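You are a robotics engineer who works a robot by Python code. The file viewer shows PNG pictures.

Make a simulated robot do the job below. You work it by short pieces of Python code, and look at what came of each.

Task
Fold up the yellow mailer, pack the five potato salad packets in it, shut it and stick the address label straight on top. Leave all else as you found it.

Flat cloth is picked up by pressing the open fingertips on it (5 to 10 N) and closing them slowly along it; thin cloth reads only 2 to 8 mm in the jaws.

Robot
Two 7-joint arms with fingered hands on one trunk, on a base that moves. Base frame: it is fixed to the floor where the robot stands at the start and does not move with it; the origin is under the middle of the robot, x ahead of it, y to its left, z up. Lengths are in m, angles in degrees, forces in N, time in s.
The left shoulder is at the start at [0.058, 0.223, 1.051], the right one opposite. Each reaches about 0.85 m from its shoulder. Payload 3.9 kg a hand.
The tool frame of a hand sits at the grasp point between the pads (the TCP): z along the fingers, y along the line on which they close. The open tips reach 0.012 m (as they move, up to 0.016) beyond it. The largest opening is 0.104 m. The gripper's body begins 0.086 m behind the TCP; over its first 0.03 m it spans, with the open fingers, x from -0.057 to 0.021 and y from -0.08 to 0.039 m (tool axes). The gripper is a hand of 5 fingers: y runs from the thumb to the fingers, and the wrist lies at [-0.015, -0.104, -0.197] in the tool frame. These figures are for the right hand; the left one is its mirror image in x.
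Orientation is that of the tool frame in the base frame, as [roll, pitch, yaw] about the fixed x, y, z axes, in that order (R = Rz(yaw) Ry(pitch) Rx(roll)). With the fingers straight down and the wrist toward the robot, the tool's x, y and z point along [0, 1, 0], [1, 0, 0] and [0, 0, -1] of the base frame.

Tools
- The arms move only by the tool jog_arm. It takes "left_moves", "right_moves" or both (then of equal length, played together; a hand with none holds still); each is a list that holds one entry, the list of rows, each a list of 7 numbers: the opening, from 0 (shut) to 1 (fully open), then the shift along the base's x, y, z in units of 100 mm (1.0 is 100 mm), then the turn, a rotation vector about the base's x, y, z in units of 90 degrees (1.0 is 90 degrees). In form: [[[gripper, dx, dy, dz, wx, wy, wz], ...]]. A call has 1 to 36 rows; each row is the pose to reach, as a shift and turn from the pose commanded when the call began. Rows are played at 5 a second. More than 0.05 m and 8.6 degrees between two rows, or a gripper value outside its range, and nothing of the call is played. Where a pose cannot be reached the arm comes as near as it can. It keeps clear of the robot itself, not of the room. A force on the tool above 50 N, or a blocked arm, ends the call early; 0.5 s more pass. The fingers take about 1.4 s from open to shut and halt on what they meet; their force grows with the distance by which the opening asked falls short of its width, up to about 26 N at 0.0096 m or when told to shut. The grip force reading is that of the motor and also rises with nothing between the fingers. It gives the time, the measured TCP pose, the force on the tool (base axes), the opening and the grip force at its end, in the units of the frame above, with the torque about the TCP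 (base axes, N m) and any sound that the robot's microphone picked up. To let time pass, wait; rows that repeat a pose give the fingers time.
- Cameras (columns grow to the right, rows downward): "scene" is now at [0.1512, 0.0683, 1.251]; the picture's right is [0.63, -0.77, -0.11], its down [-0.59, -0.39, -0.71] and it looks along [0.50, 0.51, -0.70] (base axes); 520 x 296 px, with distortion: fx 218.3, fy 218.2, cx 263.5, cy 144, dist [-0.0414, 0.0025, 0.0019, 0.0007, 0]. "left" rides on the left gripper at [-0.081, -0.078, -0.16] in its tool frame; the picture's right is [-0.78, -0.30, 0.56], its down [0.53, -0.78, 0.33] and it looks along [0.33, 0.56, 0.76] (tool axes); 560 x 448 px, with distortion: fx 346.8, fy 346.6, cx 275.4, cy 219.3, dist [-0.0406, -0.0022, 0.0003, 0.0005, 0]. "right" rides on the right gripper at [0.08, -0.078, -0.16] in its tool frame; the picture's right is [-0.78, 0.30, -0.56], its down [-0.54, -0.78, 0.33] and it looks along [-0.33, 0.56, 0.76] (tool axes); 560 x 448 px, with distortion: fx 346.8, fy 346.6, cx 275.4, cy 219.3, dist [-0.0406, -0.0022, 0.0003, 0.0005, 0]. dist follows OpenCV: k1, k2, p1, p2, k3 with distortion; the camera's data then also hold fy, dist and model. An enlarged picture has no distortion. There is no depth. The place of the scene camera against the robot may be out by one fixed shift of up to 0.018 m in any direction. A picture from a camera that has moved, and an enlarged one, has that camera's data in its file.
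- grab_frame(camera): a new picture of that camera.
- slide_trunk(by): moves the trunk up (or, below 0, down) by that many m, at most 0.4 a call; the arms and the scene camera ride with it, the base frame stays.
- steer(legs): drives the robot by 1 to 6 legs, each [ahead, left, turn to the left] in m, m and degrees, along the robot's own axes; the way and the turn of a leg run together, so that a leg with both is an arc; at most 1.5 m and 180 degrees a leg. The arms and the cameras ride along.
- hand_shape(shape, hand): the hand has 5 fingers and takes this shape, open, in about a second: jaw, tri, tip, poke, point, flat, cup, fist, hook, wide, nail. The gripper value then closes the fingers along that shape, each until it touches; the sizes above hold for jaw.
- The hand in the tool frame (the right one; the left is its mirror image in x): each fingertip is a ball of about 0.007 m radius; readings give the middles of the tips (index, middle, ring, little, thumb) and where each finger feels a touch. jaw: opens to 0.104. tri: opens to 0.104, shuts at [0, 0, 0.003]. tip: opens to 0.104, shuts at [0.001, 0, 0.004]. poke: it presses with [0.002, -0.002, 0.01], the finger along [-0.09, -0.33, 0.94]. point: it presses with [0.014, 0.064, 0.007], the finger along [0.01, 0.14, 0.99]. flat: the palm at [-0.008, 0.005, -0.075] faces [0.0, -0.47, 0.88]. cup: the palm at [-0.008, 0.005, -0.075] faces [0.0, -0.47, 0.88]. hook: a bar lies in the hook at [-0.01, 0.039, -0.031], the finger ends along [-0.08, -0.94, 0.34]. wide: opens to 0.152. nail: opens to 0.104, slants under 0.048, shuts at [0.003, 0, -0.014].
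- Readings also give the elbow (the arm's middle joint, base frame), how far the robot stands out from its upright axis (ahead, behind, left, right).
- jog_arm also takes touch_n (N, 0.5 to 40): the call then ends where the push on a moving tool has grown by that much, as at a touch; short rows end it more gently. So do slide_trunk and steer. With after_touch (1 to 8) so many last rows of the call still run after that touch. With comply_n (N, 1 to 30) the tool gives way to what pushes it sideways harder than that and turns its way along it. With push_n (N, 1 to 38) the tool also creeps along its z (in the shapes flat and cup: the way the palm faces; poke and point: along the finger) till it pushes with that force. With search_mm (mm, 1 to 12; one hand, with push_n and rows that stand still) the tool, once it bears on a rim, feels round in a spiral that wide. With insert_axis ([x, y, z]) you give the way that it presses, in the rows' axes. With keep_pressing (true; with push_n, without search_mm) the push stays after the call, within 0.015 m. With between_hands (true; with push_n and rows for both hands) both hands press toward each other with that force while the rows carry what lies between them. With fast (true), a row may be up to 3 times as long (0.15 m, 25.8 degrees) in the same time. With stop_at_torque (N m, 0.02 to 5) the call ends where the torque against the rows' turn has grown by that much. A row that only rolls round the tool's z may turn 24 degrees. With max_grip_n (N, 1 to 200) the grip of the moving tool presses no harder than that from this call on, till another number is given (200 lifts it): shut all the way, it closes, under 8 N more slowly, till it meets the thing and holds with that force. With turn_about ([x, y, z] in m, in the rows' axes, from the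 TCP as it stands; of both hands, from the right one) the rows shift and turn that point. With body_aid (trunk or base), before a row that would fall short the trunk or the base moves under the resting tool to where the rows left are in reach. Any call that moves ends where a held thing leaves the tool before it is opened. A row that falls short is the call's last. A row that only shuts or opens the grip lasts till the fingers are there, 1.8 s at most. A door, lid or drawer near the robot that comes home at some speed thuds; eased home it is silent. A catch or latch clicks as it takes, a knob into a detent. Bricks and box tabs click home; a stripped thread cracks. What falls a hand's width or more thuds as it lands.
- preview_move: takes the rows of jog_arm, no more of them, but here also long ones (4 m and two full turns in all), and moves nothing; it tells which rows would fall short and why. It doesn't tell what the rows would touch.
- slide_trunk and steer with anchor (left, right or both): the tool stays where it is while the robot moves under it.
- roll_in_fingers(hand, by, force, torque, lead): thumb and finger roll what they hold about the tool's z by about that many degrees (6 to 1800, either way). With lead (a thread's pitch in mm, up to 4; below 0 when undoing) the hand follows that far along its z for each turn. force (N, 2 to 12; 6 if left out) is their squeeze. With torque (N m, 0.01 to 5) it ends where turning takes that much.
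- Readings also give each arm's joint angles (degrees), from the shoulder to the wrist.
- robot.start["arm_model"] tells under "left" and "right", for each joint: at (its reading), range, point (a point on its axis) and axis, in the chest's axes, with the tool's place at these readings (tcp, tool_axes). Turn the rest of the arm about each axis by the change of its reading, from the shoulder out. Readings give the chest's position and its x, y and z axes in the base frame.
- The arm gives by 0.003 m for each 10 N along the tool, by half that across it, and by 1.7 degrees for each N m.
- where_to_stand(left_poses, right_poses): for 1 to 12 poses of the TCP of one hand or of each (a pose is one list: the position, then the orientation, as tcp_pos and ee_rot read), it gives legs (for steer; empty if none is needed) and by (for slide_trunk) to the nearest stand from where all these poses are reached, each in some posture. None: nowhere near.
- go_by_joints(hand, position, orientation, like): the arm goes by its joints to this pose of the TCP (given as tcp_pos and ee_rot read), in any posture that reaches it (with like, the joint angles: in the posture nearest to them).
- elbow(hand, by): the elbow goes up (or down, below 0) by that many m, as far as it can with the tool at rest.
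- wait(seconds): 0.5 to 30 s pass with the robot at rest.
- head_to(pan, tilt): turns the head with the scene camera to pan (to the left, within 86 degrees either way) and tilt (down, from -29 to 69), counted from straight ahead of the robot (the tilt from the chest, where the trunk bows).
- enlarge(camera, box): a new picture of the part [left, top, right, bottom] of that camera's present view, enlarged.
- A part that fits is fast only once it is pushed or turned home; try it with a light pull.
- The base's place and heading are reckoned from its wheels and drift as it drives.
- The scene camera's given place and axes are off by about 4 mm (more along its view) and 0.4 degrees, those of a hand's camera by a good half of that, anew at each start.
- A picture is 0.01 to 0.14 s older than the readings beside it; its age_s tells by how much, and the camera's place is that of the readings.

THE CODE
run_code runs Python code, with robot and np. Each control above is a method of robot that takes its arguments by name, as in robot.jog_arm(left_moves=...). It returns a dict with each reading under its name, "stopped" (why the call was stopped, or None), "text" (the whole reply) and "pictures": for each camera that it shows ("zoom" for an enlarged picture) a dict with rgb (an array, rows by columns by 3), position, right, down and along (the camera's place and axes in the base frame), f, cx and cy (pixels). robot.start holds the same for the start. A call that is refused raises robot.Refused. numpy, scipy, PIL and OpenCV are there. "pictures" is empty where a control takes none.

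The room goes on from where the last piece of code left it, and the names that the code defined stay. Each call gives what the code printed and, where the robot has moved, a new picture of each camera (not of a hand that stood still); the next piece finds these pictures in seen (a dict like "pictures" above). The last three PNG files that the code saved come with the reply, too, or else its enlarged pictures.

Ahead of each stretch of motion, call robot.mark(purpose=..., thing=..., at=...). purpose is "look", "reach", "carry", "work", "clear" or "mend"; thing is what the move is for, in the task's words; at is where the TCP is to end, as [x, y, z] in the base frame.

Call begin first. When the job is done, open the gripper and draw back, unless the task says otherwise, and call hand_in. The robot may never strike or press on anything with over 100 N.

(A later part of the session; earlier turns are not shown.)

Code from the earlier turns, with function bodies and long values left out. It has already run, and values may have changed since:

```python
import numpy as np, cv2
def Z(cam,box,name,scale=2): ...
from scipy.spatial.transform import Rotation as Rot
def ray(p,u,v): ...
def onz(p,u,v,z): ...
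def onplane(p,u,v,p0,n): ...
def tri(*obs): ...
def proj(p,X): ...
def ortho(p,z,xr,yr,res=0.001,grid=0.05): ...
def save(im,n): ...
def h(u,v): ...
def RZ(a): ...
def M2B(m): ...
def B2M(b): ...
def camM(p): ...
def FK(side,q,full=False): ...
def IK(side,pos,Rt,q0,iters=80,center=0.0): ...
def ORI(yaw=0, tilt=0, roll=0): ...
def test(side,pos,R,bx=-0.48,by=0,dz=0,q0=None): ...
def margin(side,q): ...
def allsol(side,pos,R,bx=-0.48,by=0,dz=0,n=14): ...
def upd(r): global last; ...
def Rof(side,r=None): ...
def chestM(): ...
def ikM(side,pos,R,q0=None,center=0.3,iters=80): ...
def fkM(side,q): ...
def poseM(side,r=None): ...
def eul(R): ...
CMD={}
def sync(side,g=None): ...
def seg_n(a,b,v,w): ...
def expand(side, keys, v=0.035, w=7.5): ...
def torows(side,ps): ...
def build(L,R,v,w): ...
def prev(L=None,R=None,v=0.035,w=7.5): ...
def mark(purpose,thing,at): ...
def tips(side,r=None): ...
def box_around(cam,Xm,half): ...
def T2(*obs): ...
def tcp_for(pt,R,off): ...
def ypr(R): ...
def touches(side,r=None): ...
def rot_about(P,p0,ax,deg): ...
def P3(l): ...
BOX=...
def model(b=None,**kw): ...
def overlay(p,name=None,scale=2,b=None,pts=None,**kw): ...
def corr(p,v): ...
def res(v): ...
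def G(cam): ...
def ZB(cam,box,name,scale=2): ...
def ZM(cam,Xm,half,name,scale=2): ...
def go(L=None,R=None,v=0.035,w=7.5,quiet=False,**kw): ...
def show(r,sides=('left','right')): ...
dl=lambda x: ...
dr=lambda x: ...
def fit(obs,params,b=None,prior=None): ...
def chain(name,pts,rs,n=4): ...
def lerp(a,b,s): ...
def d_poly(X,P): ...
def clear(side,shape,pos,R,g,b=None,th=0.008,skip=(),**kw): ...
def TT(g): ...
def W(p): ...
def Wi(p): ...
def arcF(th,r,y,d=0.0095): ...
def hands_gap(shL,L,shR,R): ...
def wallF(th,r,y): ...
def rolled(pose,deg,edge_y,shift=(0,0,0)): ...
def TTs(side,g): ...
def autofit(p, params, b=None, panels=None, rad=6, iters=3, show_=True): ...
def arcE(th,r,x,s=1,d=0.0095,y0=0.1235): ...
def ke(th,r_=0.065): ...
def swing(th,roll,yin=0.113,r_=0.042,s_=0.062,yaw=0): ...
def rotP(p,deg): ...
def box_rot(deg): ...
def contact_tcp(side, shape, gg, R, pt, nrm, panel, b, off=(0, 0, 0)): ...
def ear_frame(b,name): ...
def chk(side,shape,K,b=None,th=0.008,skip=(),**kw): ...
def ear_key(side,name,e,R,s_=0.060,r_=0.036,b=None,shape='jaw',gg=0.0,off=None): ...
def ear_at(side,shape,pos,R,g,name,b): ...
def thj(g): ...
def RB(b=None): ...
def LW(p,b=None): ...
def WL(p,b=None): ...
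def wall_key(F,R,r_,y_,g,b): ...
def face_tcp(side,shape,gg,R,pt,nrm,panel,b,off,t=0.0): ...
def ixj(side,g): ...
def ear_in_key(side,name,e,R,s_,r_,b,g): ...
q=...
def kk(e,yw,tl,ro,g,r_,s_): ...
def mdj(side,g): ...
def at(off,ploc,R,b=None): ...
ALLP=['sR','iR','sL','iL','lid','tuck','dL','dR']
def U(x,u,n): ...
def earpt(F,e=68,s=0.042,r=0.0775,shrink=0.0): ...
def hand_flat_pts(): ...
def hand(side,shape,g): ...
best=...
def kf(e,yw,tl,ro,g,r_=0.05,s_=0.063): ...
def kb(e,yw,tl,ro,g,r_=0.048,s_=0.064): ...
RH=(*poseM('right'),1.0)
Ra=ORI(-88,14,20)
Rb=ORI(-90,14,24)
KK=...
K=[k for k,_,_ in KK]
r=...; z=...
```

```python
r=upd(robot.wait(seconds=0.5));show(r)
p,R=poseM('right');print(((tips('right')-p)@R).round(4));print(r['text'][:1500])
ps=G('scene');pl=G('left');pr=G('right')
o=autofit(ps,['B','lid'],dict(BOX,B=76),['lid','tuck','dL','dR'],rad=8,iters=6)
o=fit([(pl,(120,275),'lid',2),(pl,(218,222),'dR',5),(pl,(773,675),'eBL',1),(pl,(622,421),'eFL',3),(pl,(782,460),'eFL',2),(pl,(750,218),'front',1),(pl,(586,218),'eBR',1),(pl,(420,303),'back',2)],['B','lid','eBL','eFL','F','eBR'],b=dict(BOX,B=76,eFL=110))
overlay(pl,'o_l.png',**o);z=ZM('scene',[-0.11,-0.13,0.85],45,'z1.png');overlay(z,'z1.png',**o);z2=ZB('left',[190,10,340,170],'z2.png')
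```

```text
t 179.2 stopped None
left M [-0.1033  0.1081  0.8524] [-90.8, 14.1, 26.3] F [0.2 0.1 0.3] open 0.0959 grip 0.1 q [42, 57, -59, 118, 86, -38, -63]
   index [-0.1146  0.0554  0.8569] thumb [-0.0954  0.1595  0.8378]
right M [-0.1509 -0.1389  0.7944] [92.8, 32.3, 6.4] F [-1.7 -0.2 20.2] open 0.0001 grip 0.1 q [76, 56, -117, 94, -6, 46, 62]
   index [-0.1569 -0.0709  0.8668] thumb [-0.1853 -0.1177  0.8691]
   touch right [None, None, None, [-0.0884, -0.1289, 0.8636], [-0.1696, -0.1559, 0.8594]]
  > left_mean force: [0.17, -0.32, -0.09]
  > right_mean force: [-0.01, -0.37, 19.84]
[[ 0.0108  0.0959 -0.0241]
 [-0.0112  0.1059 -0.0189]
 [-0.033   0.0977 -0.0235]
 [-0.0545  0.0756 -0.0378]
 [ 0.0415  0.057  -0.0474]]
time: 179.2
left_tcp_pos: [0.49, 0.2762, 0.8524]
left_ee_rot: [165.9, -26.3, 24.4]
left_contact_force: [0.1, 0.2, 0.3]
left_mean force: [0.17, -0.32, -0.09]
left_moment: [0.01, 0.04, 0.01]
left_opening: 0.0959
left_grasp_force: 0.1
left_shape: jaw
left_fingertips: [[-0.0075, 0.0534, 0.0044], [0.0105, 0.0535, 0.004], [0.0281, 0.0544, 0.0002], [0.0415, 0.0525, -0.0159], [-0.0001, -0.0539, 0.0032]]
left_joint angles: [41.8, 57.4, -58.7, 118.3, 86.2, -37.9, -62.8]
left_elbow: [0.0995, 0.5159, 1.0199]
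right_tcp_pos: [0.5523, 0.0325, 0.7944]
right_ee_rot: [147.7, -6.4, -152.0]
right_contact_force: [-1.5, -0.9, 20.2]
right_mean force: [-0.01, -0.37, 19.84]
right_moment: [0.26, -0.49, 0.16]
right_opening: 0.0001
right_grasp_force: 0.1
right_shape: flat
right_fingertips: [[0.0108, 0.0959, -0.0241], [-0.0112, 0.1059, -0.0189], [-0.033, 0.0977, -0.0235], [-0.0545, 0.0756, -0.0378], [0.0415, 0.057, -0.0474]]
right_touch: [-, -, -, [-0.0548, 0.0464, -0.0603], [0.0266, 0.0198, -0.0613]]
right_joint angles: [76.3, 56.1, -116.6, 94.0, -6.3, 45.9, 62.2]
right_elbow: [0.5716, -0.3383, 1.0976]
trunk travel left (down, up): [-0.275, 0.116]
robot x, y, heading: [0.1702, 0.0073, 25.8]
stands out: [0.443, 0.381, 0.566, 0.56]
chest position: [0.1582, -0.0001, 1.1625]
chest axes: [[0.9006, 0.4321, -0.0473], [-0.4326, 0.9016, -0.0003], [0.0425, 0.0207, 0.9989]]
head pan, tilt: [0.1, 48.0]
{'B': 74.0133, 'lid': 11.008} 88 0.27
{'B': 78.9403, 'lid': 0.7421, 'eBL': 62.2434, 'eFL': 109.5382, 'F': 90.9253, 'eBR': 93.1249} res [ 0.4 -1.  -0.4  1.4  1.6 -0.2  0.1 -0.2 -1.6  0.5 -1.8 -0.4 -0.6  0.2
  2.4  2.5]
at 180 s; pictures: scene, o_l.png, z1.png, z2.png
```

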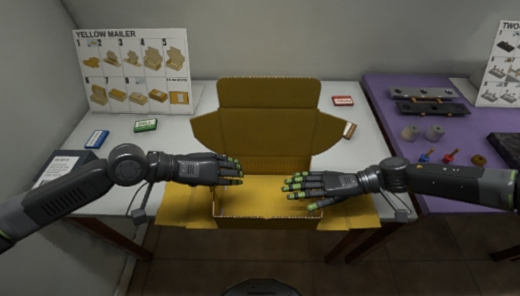

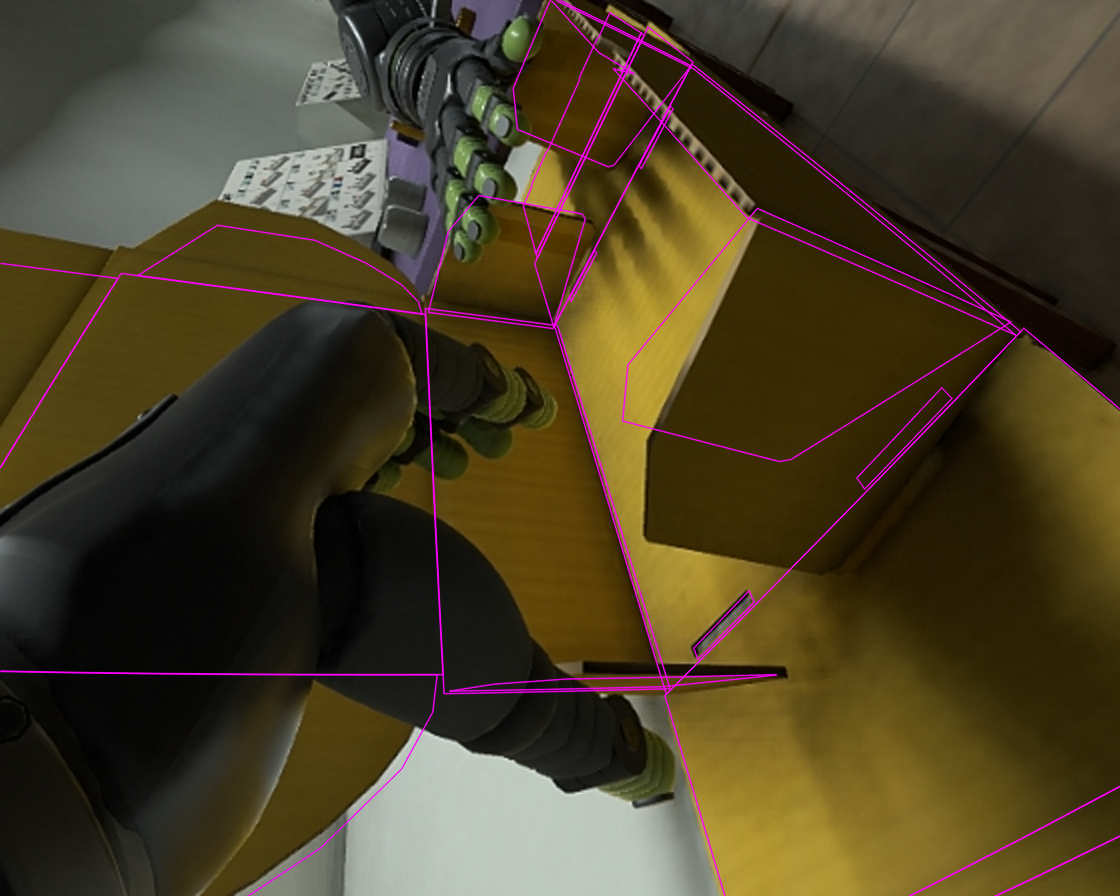

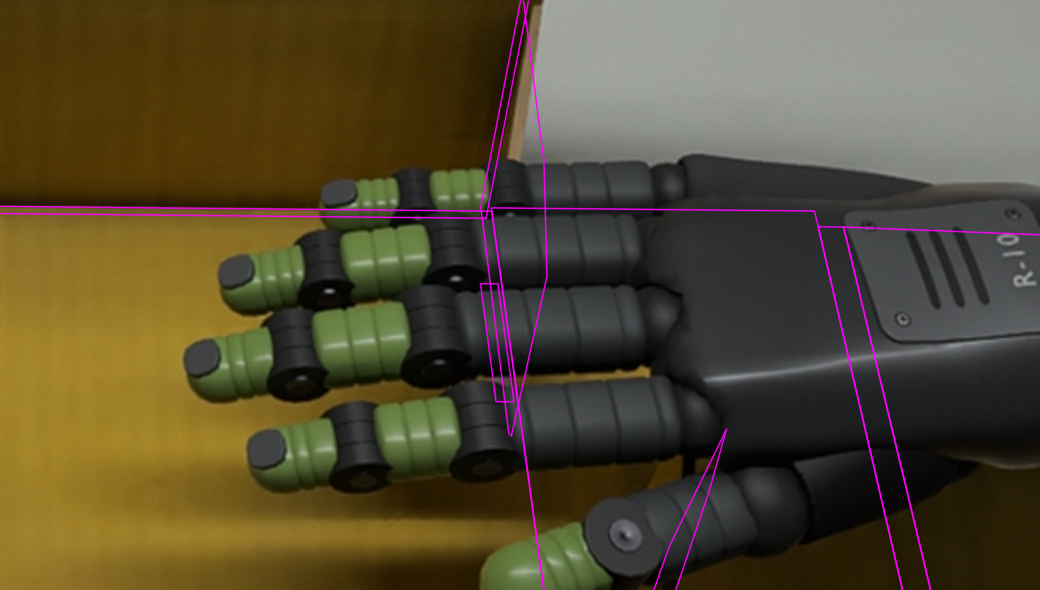

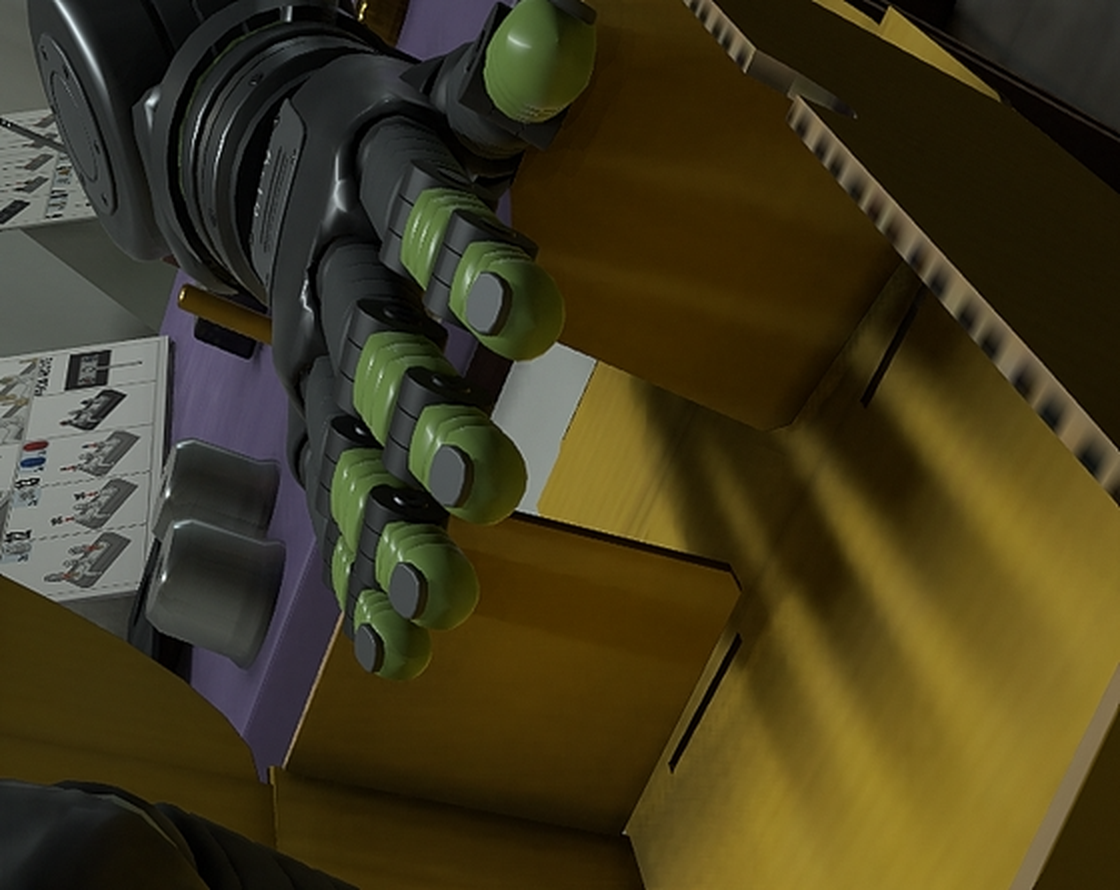

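```python
o=fit([(pl,(120,247),'lid',2),(pl,(218,200),'dR',5),(pl,(787,672),'eBL',1),(pl,(646,540),'eFL',3),(pl,(835,574),'eFL',2),(pl,(757,214),'front',1),(pl,(594,228),'eBR',1),(pl,(424,297),'back',2)],['B','lid','eBL','eFL','F','eBR'],b=dict(BOX,B=80,eFL=80))
BOX.update(o);BOX.update(B=85,lid=0)
KB=[kb(76,-92,13,27,0.82,0.053),kb(98,-93,12,29,0.72,0.052),kb(120,-95,11,34,0.6,0.050),kb(140,-98,10,39,0.48,0.048),kb(158,-101,9,43,0.4,0.046),kb(175,-104,9,46,0.36,0.045)]
for k,who,b in KB: print(WL(k[0]+k[1]@thj(k[2])).round(3),who,clear('left','jaw',k[0],k[1],k[2],b=b,th=0.012),hands_gap('jaw',k[:3],'flat',RH))
K=[k for k,_,_ in KB]
r=prev(L=K)
```

```text
{'B': 82.3699, 'lid': 1.4152, 'eBL': 62.6912, 'eFL': 77.1946, 'F': 89.8871, 'eBR': 99.5751} res [-0.8 -1.2 -0.3  1.7  0.9 -0.1  4.4 -0.5 -2.6 -0.1 -3.2 -1.9  0.4 -0.1
  1.2  1.9]
[0.027 0.148 0.059] th0 {'eBL': ('th0', 2)} ('ixtip', 'mtip', 81)
[0.022 0.124 0.059] thtip {'eBL': ('thtip', 2)} ('ixtip', 'mtip', 67)
[0.027 0.099 0.056] thtip {'eBL': ('thtip', 2)} ('ix1', 'mtip', 55)
[0.038 0.08  0.053] thtip {'eBL': ('thtip', 2)} ('ix1', 'mtip', 48)
[0.054 0.068 0.05 ] thtip {'eBL': ('thtip', 2)} ('ix2', 'mtip', 43)
[0.071 0.061 0.047] thtip {'back': ('thtip', 5), 'lid': ('rtip', 10), 'eBL': ('thtip', 2)} ('ix2', 'mtip', 47)
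6 rows: every row is in reach
left fingertips at the last pose, as now bent (base frame): [[0.562, 0.157, 0.831], [0.574, 0.159, 0.844], [0.583, 0.162, 0.859], [0.581, 0.166, 0.88], [0.557, 0.265, 0.825]]
at 180 s; pictures: scene
```

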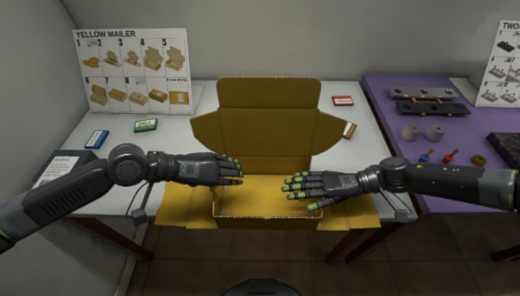

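```python
K=[k[:3]+(n,) for k,n in zip(K,(1,1,1,1,2,2))]
mark('work','left back ear of the yellow mailer',K[-1][0])
r=go(L=K);print(r['right_contact_force'])
ps=G('scene');pl=G('left')
overlay(pl,'o_l.png',eBL=174);overlay(ps,'o_s.png',eBL=174)
```

```text
off left [-0.0001 -0.0007 -0.0022] 0.3
t 182.1 stopped None
left M [-0.0684  0.0201  0.8327] [-103.7, 9.1, 45.8] F [-0.1 -0.2  0.4] open 0.0344 grip 0.1 q [45, 44, -68, 112, 68, -30, -71]
   index [-0.0773  0.004   0.829 ] thumb [-0.0619  0.0378  0.829 ]
   touch left [None, None, None, None, [-0.0519, 0.0352, 0.8257]]
   touch right [None, None, None, [-0.09, -0.1284, 0.8633], [-0.1712, -0.1554, 0.8588]]
[-2.0, -0.6, 19.9]
at 183 s; pictures: scene, left, o_l.png, o_s.png
```

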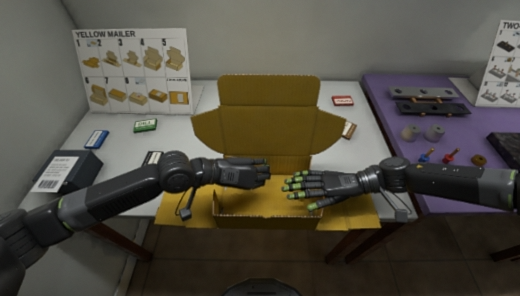

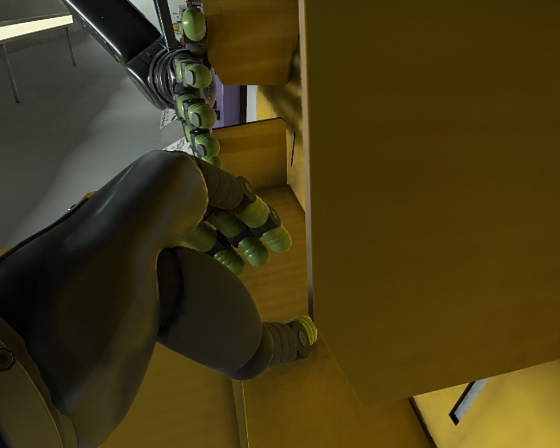

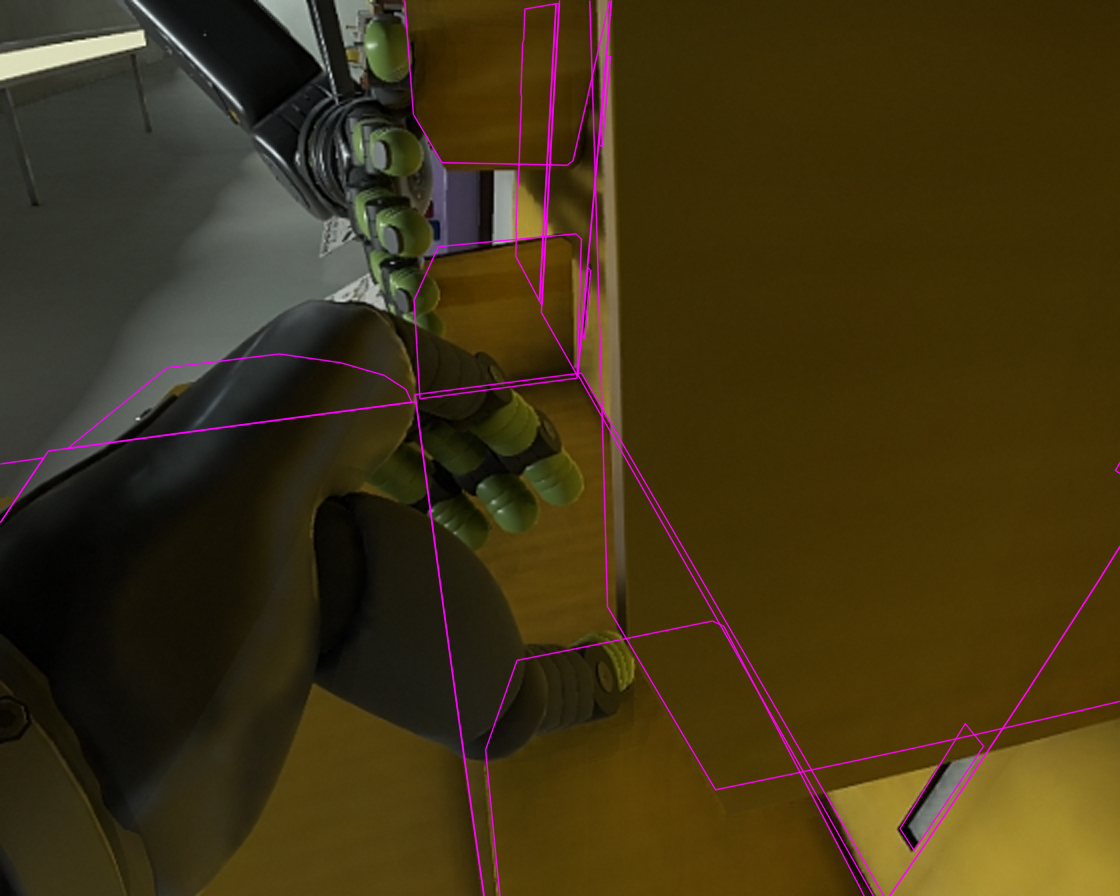

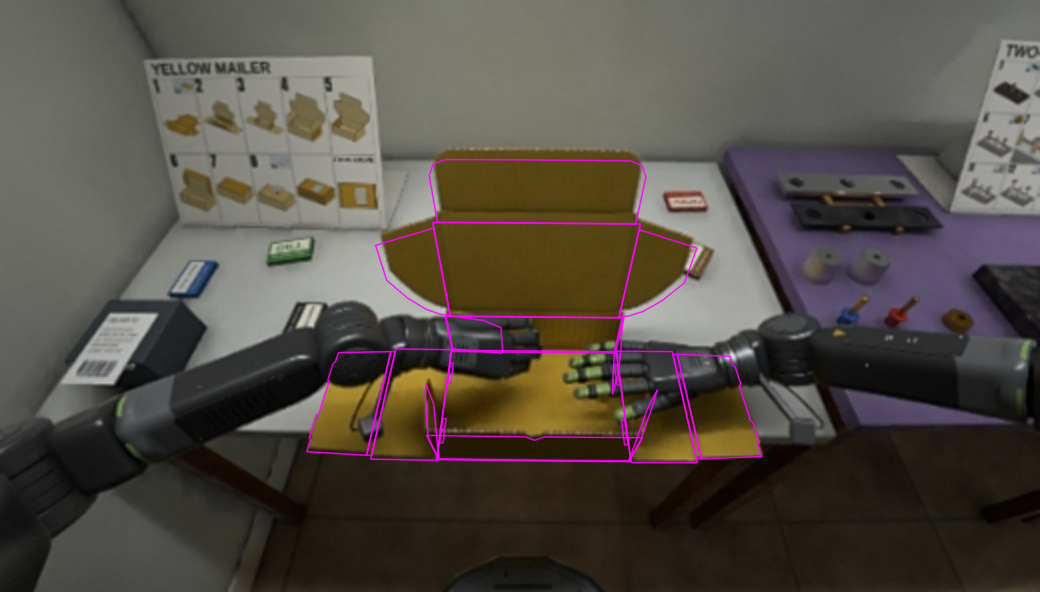

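```python
BOX.update(B=82,eBL=88,eFL=77,F=90)
def th_at(ploc,yw,tl,ro,g,n=1):
    R=ORI(yw,tl,ro);return (at(thj(g),ploc,R),R,g,n)
K=[(CMD['left'][0]+[0.007,0,0],None,0.36,2)]
K+=[kb(152,-100,10,39,0.46,0.047)[0],kb(128,-96,11,32,0.58,0.049)[0],kb(104,-91,12,24,0.7,0.05)[0],kb(82,-86,13,16,0.82,0.05)[0],th_at((0.014,0.160,0.05),-82,15,9,0.88),th_at((-0.010,0.163,0.05),-79,17,3,0.9)]
KF=[kf(78,-77,18,0,0.88),kf(100,-78,18,0,0.8),kf(122,-79,17,-2,0.7),kf(142,-80,16,-4,0.6),kf(160,-80,15,-6,0.52),kf(176,-80,15,-8,0.48)]
for p,R,g in expand('left',K): print(WL(p+R@thj(g)).round(3),clear('left','jaw',p,R,g,th=0.012))
for k,who,b in KF: print(WL(k[0]+k[1]@thj(k[2])).round(3),who,clear('left','jaw',k[0],k[1],k[2],b=b,th=0.012),hands_gap('jaw',k[:3],'flat',RH))
K2=K+[k[0][:3]+(n,) for k,n in zip(KF,(1,1,1,1,2,2))]
r=prev(L=K2)
```

```text
[0.075 0.06  0.045] {'back': ('thtip', 3), 'lid': ('rtip', 11)}
[0.078 0.06  0.045] {'back': ('thtip', 0), 'lid': ('ltip', 8)}
[0.051 0.071 0.053] {}
[0.034 0.091 0.057] {}
[0.025 0.117 0.06 ] {'eBL': ('th0', -4)}
[0.028 0.142 0.059] {'eBL': ('thtip', 9)}
[0.014 0.16  0.05 ] {}
[-0.01   0.163  0.05 ] {}
[-0.022  0.145  0.051] thtip {'eFL': ('thtip', 2)} ('ixtip', 'mtip', 74)
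[-0.018  0.121  0.051] thtip {'eFL': ('thtip', 2)} ('ixtip', 'mtip', 58)
[-0.024  0.098  0.051] thtip {'eFL': ('thtip', 2)} ('ixtip', 'mtip', 44)
[-0.036  0.079  0.051] thtip {'eFL': ('thtip', 2)} ('m0', 'mtip', 38)
[-0.052  0.067  0.051] thtip {'eFL': ('thtip', 2)} ('r1', 'mtip', 37)
[-0.068  0.061  0.051] thtip {'front': ('th1', 3), 'eFL': ('thtip', 2)} ('r1', 'mtip', 38)
16 rows: every row is in reach
left fingertips at the last pose, as now bent (base frame): [[0.461, 0.13, 0.849], [0.475, 0.14, 0.846], [0.489, 0.149, 0.848], [0.502, 0.161, 0.858], [0.435, 0.176, 0.835]]
at 183 s; pictures: scene
```

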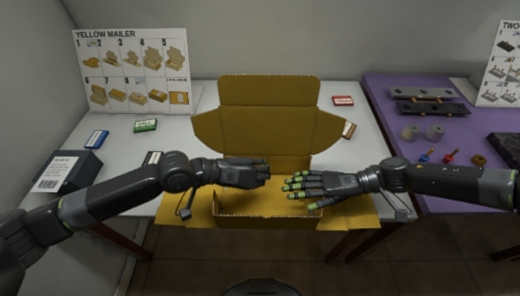

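```python
mark('work','left ears of the yellow mailer',K2[-1][0])
r=go(L=K2);print(r['right_contact_force'])
ps=G('scene');pl=G('left')
overlay(pl,'o_l.png',eFL=174);overlay(ps,'o_s.png',eFL=174)
```

```text
Traceback (most recent call last):
  File "code125", line 2, in <module>
    r=go(L=K2);print(r['right_contact_force'])
  File "code35", line 4, in go
    r=upd(robot.jog_arm(**a,**kw))
          ~~~~~~~~~~~~~^^^^^^^^^^
Refused: row 5 steps farther than a row can; nothing moved
at 183 s; pictures: scene
```

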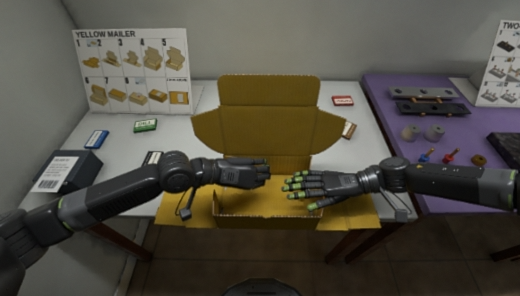

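```python
_expand0=expand
def expand(side,keys,v=0.035,w=7.5):
    rows=_expand0(side,keys,v,w);out=[];a=list(CMD[side])
    for b in rows:
        rv=Rot.from_matrix(b[1]@a[1].T).as_rotvec()
        n=int(max(1,np.ceil(np.linalg.norm(b[0]-a[0])/0.048),np.ceil(np.degrees(np.linalg.norm(rv))/8.4)))
        for i in range(1,n+1):
            s=i/n;out.append([a[0]+(b[0]-a[0])*s,Rot.from_rotvec(rv*s).as_matrix()@a[1],a[2]+(b[2]-a[2])*s])
        a=b
    return out
print(len(expand('left',K2)))
mark('work','left ears of the yellow mailer',K2[-1][0])
r=go(L=K2);print(r['right_contact_force'])
ps=G('scene');pl=G('left')
overlay(pl,'o_l.png',eFL=174);overlay(ps,'o_s.png',eFL=174)
```

```text
18
t 186.8 stopped None
left M [-0.1898  0.0154  0.844 ] [-80.1, 15.2, -8.1] F [ 4.1 -0.5  0.2] open 0.0351 grip 0.1 q [43, 44, -64, 121, 77, -48, -17]
   index [-0.1909 -0.0063  0.8475] thumb [-0.191   0.0304  0.8389]
   touch left [None, None, None, None, [-0.201, 0.0465, 0.8523]]
   touch right [None, None, None, [-0.0889, -0.1276, 0.8629], [-0.1726, -0.1545, 0.8592]]
[-2.6, -1.7, 21.9]
at 187 s; pictures: scene, left, o_l.png, o_s.png
```

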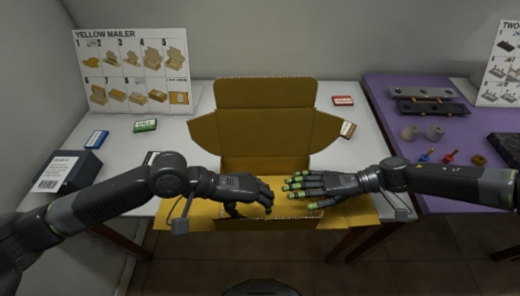

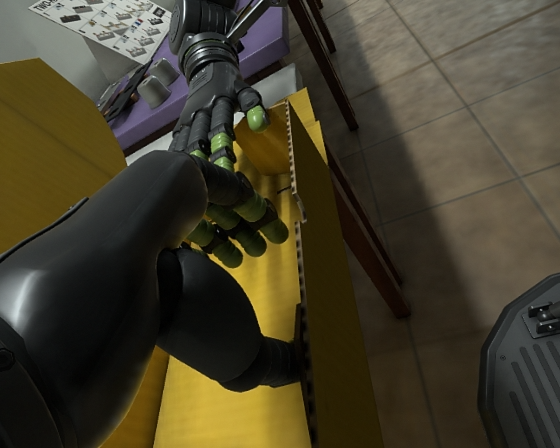

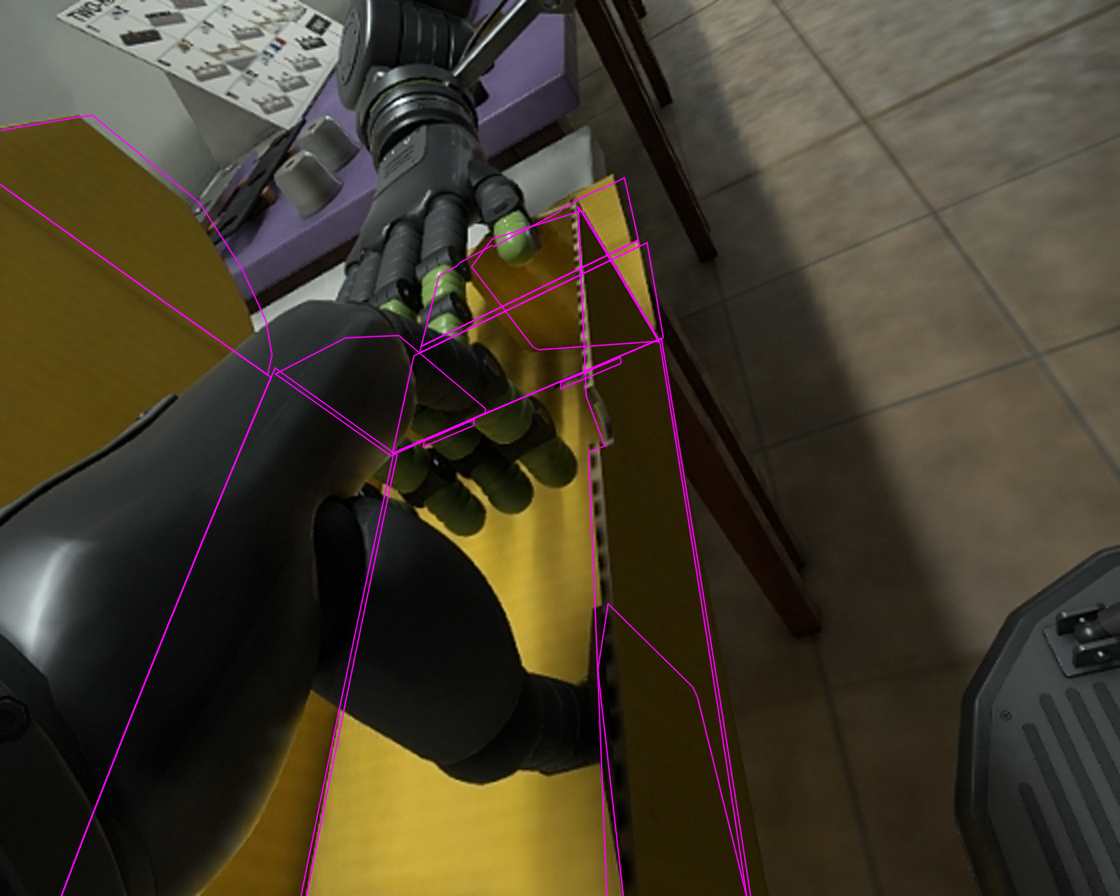

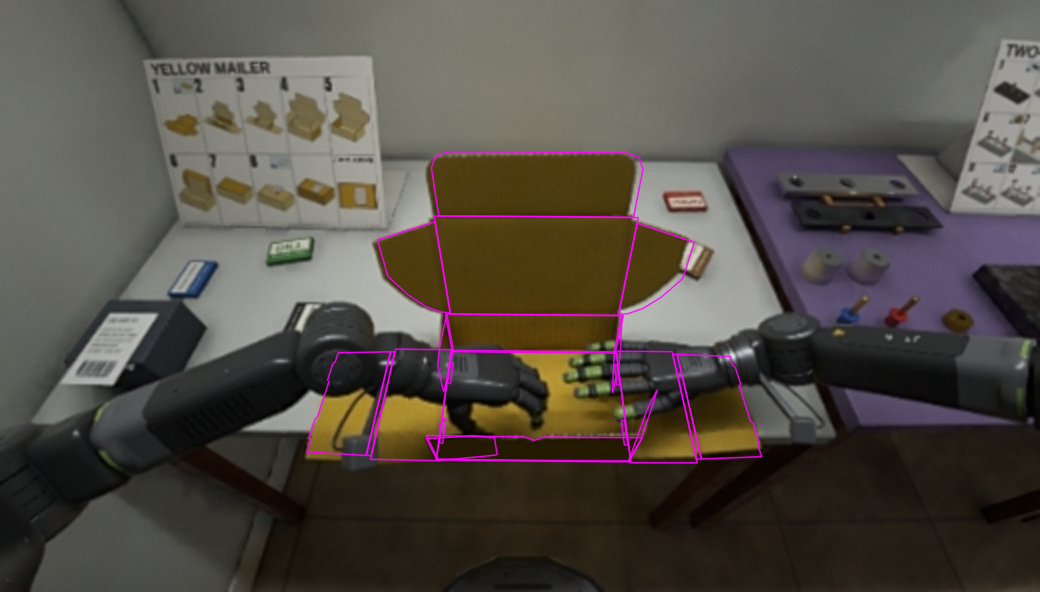

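```python
o=autofit(ps,['x','y','yaw','B'],dict(BOX,yaw=1.6,x=-0.13),ALLP,rad=6,iters=6)
BOX.update(x=-0.1305,y=-0.016,yaw=1.6,eFL=88,eBL=88,B=82.5)
def ix_at(ploc,yw,tl,ro,g,n=None,side='left'):
    R=ORI(yw+BOX['yaw'],tl,ro);k=(at(ixj(side,g),ploc,R),R,g);return k+(n,) if n else k
def side_frame(b,n='L'):
    Q=model(b)['i'+n];o_=(Q[0]+Q[-1])/2;u=(Q[1]+Q[-2])/2-o_;u/=np.linalg.norm(u);ex=Q[0]-Q[-1];ex/=np.linalg.norm(ex)
    nin=np.cross(ex,u)*(1 if n=='L' else -1)   # printed (top when flat) face
    return o_,ex,u,-nin
def roll_key(side,s,i,ri,xl,yw,tl,ro,g,b=None):
    n='L' if side=='left' else 'R';b=dict(b or BOX);b['s'+n]=s;b['i'+n]=i
    o_,ex,u,nout=side_frame(b,n);R=ORI(yw+b['yaw'],tl,ro)
    N,P,r=hand(side,'jaw',g);keep=np.array([not k.startswith(('th','cam','wrist','palm')) for k in N]);P=P[keep];r=r[keep];N=[k for k,q in zip(N,keep) if q]
    Q=model(b)['i'+n]+nout*0.003;base=o_+ex*xl+u*ri-R@ixj(side,g)
    for d in np.arange(0.06,-0.02,-0.0005):
        dd=d_poly(P@R.T+base+nout*d,Q)-r
        if dd.min()<=0: break
    return (base+nout*d,R,g),N[dd.argmin()],b,d
RK=[]
for a in [(0,0,0.045,-0.060,-6,52,0,1),(12,2,0.045,-0.060,-14,52,0,1),(24,6,0.046,-0.058,-26,51,0,1),(36,11,0.047,-0.054,-40,49,0,1),(48,17,0.048,-0.048,-54,46,2,1),(60,25,0.049,-0.040,-66,43,4,1),(72,35,0.050,-0.032,-76,38,5,1),(83,48,0.052,-0.026,-84,32,6,0.95),(90,65,0.054,-0.022,-88,25,6,0.9),(90,90,0.056,-0.02,-90,16,5,0.8),(90,120,0.054,-0.02,-90,7,4,0.58),(90,150,0.05,-0.02,-90,0,3,0.36),(90,178,0.045,-0.02,-90,-2,2,0.12)]:
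    k,who,b,d=roll_key('left',*a);RK.append(k)
    q,e,_=ikM('left',k[0],k[1],q0=None if len(RK)==1 else q)
    print(a[:2],k[0].round(3),who,round(d,4),WL(k[0]+k[1]@thj(k[2])).round(3),clear('left','jaw',*k,b=b,th=0.01),hands_gap('jaw',k,'flat',RH)[2],np.round(q),round(e,3))
```

```text
{'x': -0.1153, 'y': -0.015, 'yaw': 2.2557, 'B': 85.9295} 103 0.44
(0, 0) [-0.236  0.253  0.718] r1 0.0205 [-0.132  0.276 -0.113] {'iL': ('r1', 1)} 311 [-44.  11.   3. 106.   3.  30.   7.] 0.0
(12, 2) [-0.234  0.259  0.752] ix1 0.0175 [-0.129  0.286 -0.079] {'iL': ('ix1', 1)} 303 [-47.  22.   3. 112.   4.  28.  13.] 0.0
(24, 6) [-0.229  0.26   0.787] ix1 0.015 [-0.122  0.294 -0.043] {'iL': ('ix1', 2)} 290 [-49.  36.   4. 116.   3.  27.  22.] 0.0
(36, 11) [-0.219  0.25   0.822] ixtip 0.01 [-0.11   0.292 -0.007] {'iL': ('ixtip', 2)} 269 [-49.  52.   6. 119.   0.  28.  35.] 0.0
(48, 17) [-0.205  0.235  0.851] ixtip 0.0095 [-0.089  0.285  0.024] {'iL': ('ixtip', 1)} 246 [-45.  66.   6. 120.  -5.  31.  46.] 0.0
(60, 25) [-0.187  0.21   0.873] ixtip 0.01 [-0.065  0.266  0.048] {'iL': ('ixtip', 2)} 217 [-22.  79. -13. 119.  -3.  32.  49.] 0.0
(72, 35) [-0.171  0.176  0.886] ixtip 0.0095 [-0.043  0.238  0.065] {'iL': ('ixtip', 1)} 182 [ 12.  76. -38. 119. -27.  34.  76.] 0.0
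(83, 48) [-0.157  0.139  0.891] ixtip 0.01 [-0.024  0.202  0.076] {'iL': ('ixtip', 2)} 144 [ 34.  70. -53. 118. -48.  37.  97.] 0.0
(90, 65) [-0.15   0.109  0.884] ixtip 0.0095 [-0.015  0.173  0.076] {'iL': ('ixtip', 2)} 110 [ 48.  64. -65. 118. -63.  38. 113.] 0.0
(90, 90) [-0.147  0.095  0.871] ixtip 0.01 [-0.012  0.157  0.072] {'iL': ('ixtip', 2)} 93 [ 59.  59. -75. 118. -77.  41. 129.] 0.0
(90, 120) [-0.147  0.088  0.85 ] ixtip 0.01 [-0.013  0.141  0.06 ] {'eFL': ('thtip', 8), 'sL': ('thtip', 9), 'iL': ('ixtip', 2)} 94 [ 61.  54. -77. 118. -92.  47. 144.] 0.0
(90, 150) [-0.148  0.093  0.833] mtip 0.01 [-0.014  0.137  0.047] {'eFL': ('thtip', 4), 'sL': ('thtip', 5), 'tL': ('th1', 8), 'iL': ('mtip', 2)} 99 [  57.   50.  -72.  117. -100.   57.  149.] 0.0
(90, 178) [-0.148  0.102  0.826] mtip 0.01 [-0.014  0.133  0.041] {'eFL': ('thtip', 1), 'eBL': ('rtip', 8), 'sL': ('thtip', 1), 'iL': ('mtip', 2)} 111 [  53.   49.  -67.  116. -101.   61.  149.] 0.0
at 187 s; pictures: none, as the robot has not moved
```

```python
p0=CMD['left'][0]
pre=(RK[0][0]+RB()@np.array([-0.04,0,-0.002]),RK[0][1],1.0)
KT=[(p0+[0.010,0.008,0.028],ORI(-77,17,-5),0.55,1),(p0+[0.008,0.03,0.06],ORI(-71,21,-2),0.68,1),(np.array([-0.205,0.13,0.925]),ORI(-52,30),0.9),(np.array([-0.255,0.215,0.86]),ORI(-30,41),1.0),(np.array([-0.282,0.25,0.77]),ORI(-12,49),1.0),pre]
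for p,R,g in expand('left',KT): print(WL(p).round(3),clear('left','jaw',p,R,g,th=0.015))
r=prev(L=KT+[k+(1,) for k in RK],v=0.04,w=8)
r=prev(L=KT+[k+(1,) for k in RK][:5],v=0.04,w=8)
```

```text
[-0.049  0.04   0.09 ] {}
[-0.05   0.062  0.122] {}
[-0.057  0.091  0.129] {}
[-0.064  0.119  0.135] {}
[-0.07   0.148  0.142] {}
[-0.082  0.17   0.126] {}
[-0.094  0.191  0.11 ] {}
[-0.106  0.213  0.093] {}
[-0.118  0.234  0.077] {}
[-0.127  0.246  0.047] {}
[-0.135  0.258  0.017] {}
[-0.144  0.27  -0.013] {}
[-0.141  0.271 -0.04 ] {}
[-0.138  0.272 -0.067] {}
35 rows: left hand would fall short: row 5, 6, 7, 8, 9, 10, 11 (row 5: joint 4 at its end (1 is at the shoulder); short by 0.028 m and 7.0 degrees; another posture of the arm reaches the last pose; with body_aid the robot looks for a place from which the rows are in reach)
left fingertips at the last pose, as now bent (base frame): [[0.461, 0.221, 0.821], [0.477, 0.228, 0.821], [0.491, 0.235, 0.825], [0.507, 0.239, 0.838], [0.437, 0.287, 0.825]]
22 rows: left hand would fall short: row 5, 6, 7, 8, 9, 10, 11 (row 5: joint 4 at its end (1 is at the shoulder); short by 0.028 m and 7.0 degrees; another posture of the arm reaches the last pose; with body_aid the robot looks for a place from which the rows are in reach)
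left fingertips at the last pose, as now bent (base frame): [[0.363, 0.33, 0.87], [0.372, 0.345, 0.872], [0.377, 0.36, 0.874], [0.378, 0.377, 0.886], [0.323, 0.361, 0.821]]
at 187 s; pictures: scene
```

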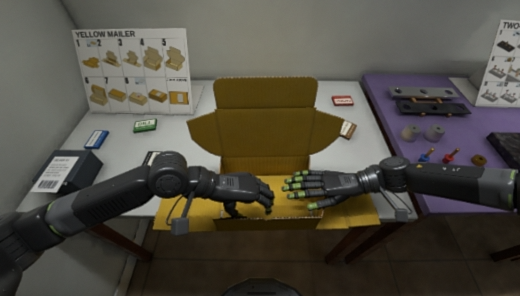

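```python
RA=[(0,0,0.040,-0.062,-24,50,0,1),(12,2,0.042,-0.061,-28,50,0,1),(24,6,0.044,-0.058,-36,49,0,1),(36,11,0.046,-0.054,-47,47,0,1),(48,17,0.048,-0.048,-59,44,2,1),(60,25,0.049,-0.040,-70,41,4,1),(72,35,0.050,-0.032,-79,37,5,1),(83,48,0.052,-0.026,-85,32,6,0.95),(90,65,0.054,-0.022,-88,25,6,0.9),(90,90,0.056,-0.02,-90,16,5,0.8),(90,120,0.054,-0.02,-90,7,4,0.58),(90,150,0.05,-0.02,-90,0,3,0.36),(90,178,0.045,-0.02,-90,-2,2,0.12)]
RK=[]
for a in RA:
    k,who,b,d=roll_key('left',*a);RK.append(k)
    if a[0]<50: print(a[:2],k[0].round(3),who,round(d,4),clear('left','jaw',*k,b=b,th=0.012))
pre=(RK[0][0]+RB()@np.array([-0.036,0.004,-0.003]),RK[0][1],1.0)
KT=[(p0+[0.010,0.008,0.028],ORI(-79,17,-5),0.55,1),(p0+[0.012,0.035,0.054],ORI(-76,20,-2),0.68,1),(np.array([-0.19,0.135,0.905]),ORI(-72,26),0.85),(np.array([-0.235,0.21,0.87]),ORI(-60,33),1.0),(np.array([-0.268,0.25,0.80]),ORI(-42,42),1.0),pre]
for p,R,g in expand('left',KT,0.04,8): print(WL(p).round(3),clear('left','jaw',p,R,g,th=0.015))
r=prev(L=KT+[k+(1,) for k in RK],v=0.04,w=8)
```

```text
(0, 0) [-0.234  0.26   0.715] r1 0.025 {'iL': ('r1', 2), 'table': ('rtip', 5)}
(12, 2) [-0.232  0.265  0.752] ix1 0.018 {'iL': ('ix1', 2), 'table': ('rtip', 12)}
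(24, 6) [-0.226  0.264  0.788] ix1 0.014 {'iL': ('ix1', 2)}
(36, 11) [-0.217  0.254  0.823] ixtip 0.01 {'iL': ('ixtip', 2)}
(48, 17) [-0.202  0.237  0.852] ixtip 0.0095 {'iL': ('ixtip', 1)}
[-0.049  0.04   0.09 ] {}
[-0.046  0.067  0.116] {}
[-0.049  0.095  0.118] {}
[-0.052  0.124  0.12 ] {}
[-0.055  0.153  0.122] {}
[-0.07   0.178  0.11 ] {}
[-0.084  0.203  0.099] {}
[-0.098  0.229  0.087] {}
[-0.109  0.242  0.064] {}
[-0.119  0.256  0.04 ] {}
[-0.13   0.27   0.017] {}
[-0.131  0.274 -0.012] {}
[-0.131  0.279 -0.042] {'iL': ('rtip', -1)}
[-0.132  0.283 -0.071] {}
33 rows: every row is in reach
left fingertips at the last pose, as now bent (base frame): [[0.461, 0.221, 0.821], [0.477, 0.228, 0.821], [0.491, 0.235, 0.825], [0.507, 0.239, 0.838], [0.437, 0.287, 0.825]]
at 187 s; pictures: scene
```

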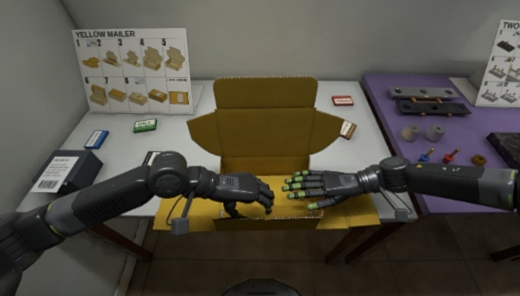

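```python
pre=(RK[0][0]+RB()@np.array([-0.046,0.004,0.0]),RK[0][1],1.0)
KT=KT[:3]+[(np.array([-0.24,0.21,0.87]),ORI(-61,33),1.0),(np.array([-0.282,0.25,0.795]),ORI(-43,42),1.0),pre]
for p,R,g in expand('left',KT,0.04,8)[-5:]: print(WL(p).round(3),clear('left','jaw',p,R,g,th=0.015))
r=prev(L=KT+[k+(1,) for k in RK],v=0.04,w=8)
if 'every row' in r['text']:
    mark('reach','left side wall of the yellow mailer',pre[0])
    r=go(L=KT,v=0.04,w=8);print(r['right_contact_force'])
    ps=G('scene');pl=G('left');pr=G('right')
    overlay(pl,'o_l.png');overlay(pr,'o_r.png');z=ZM('scene',[-0.14,0.16,0.81],70,'z1.png');overlay(z,'z1.png')
```

```text
[-0.13   0.256  0.037] {}
[-0.144  0.27   0.012] {}
[-0.143  0.274 -0.015] {}
[-0.143  0.279 -0.041] {'iL': ('rtip', 11)}
[-0.142  0.283 -0.068] {}
33 rows: every row is in reach
left fingertips at the last pose, as now bent (base frame): [[0.461, 0.221, 0.821], [0.477, 0.228, 0.821], [0.491, 0.235, 0.825], [0.507, 0.239, 0.838], [0.437, 0.287, 0.825]]
t 192.6 stopped None
left M [-0.2816  0.2624  0.7146] [-22.8, 50.1, 0.2] F [ 0.1 -0.6  0.4] open 0.0991 grip 0.1 q [-44, 2, 24, 104, 131, -52, -124]
   index [-0.2479  0.2416  0.7574] thumb [-0.3153  0.2756  0.6681]
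   touch right [None, None, None, [-0.0918, -0.129, 0.8635], [-0.1728, -0.1543, 0.8599]]
[-3.2, -0.3, 20.1]
at 193 s; pictures: scene, left, o_l.png, o_r.png, z1.png
```

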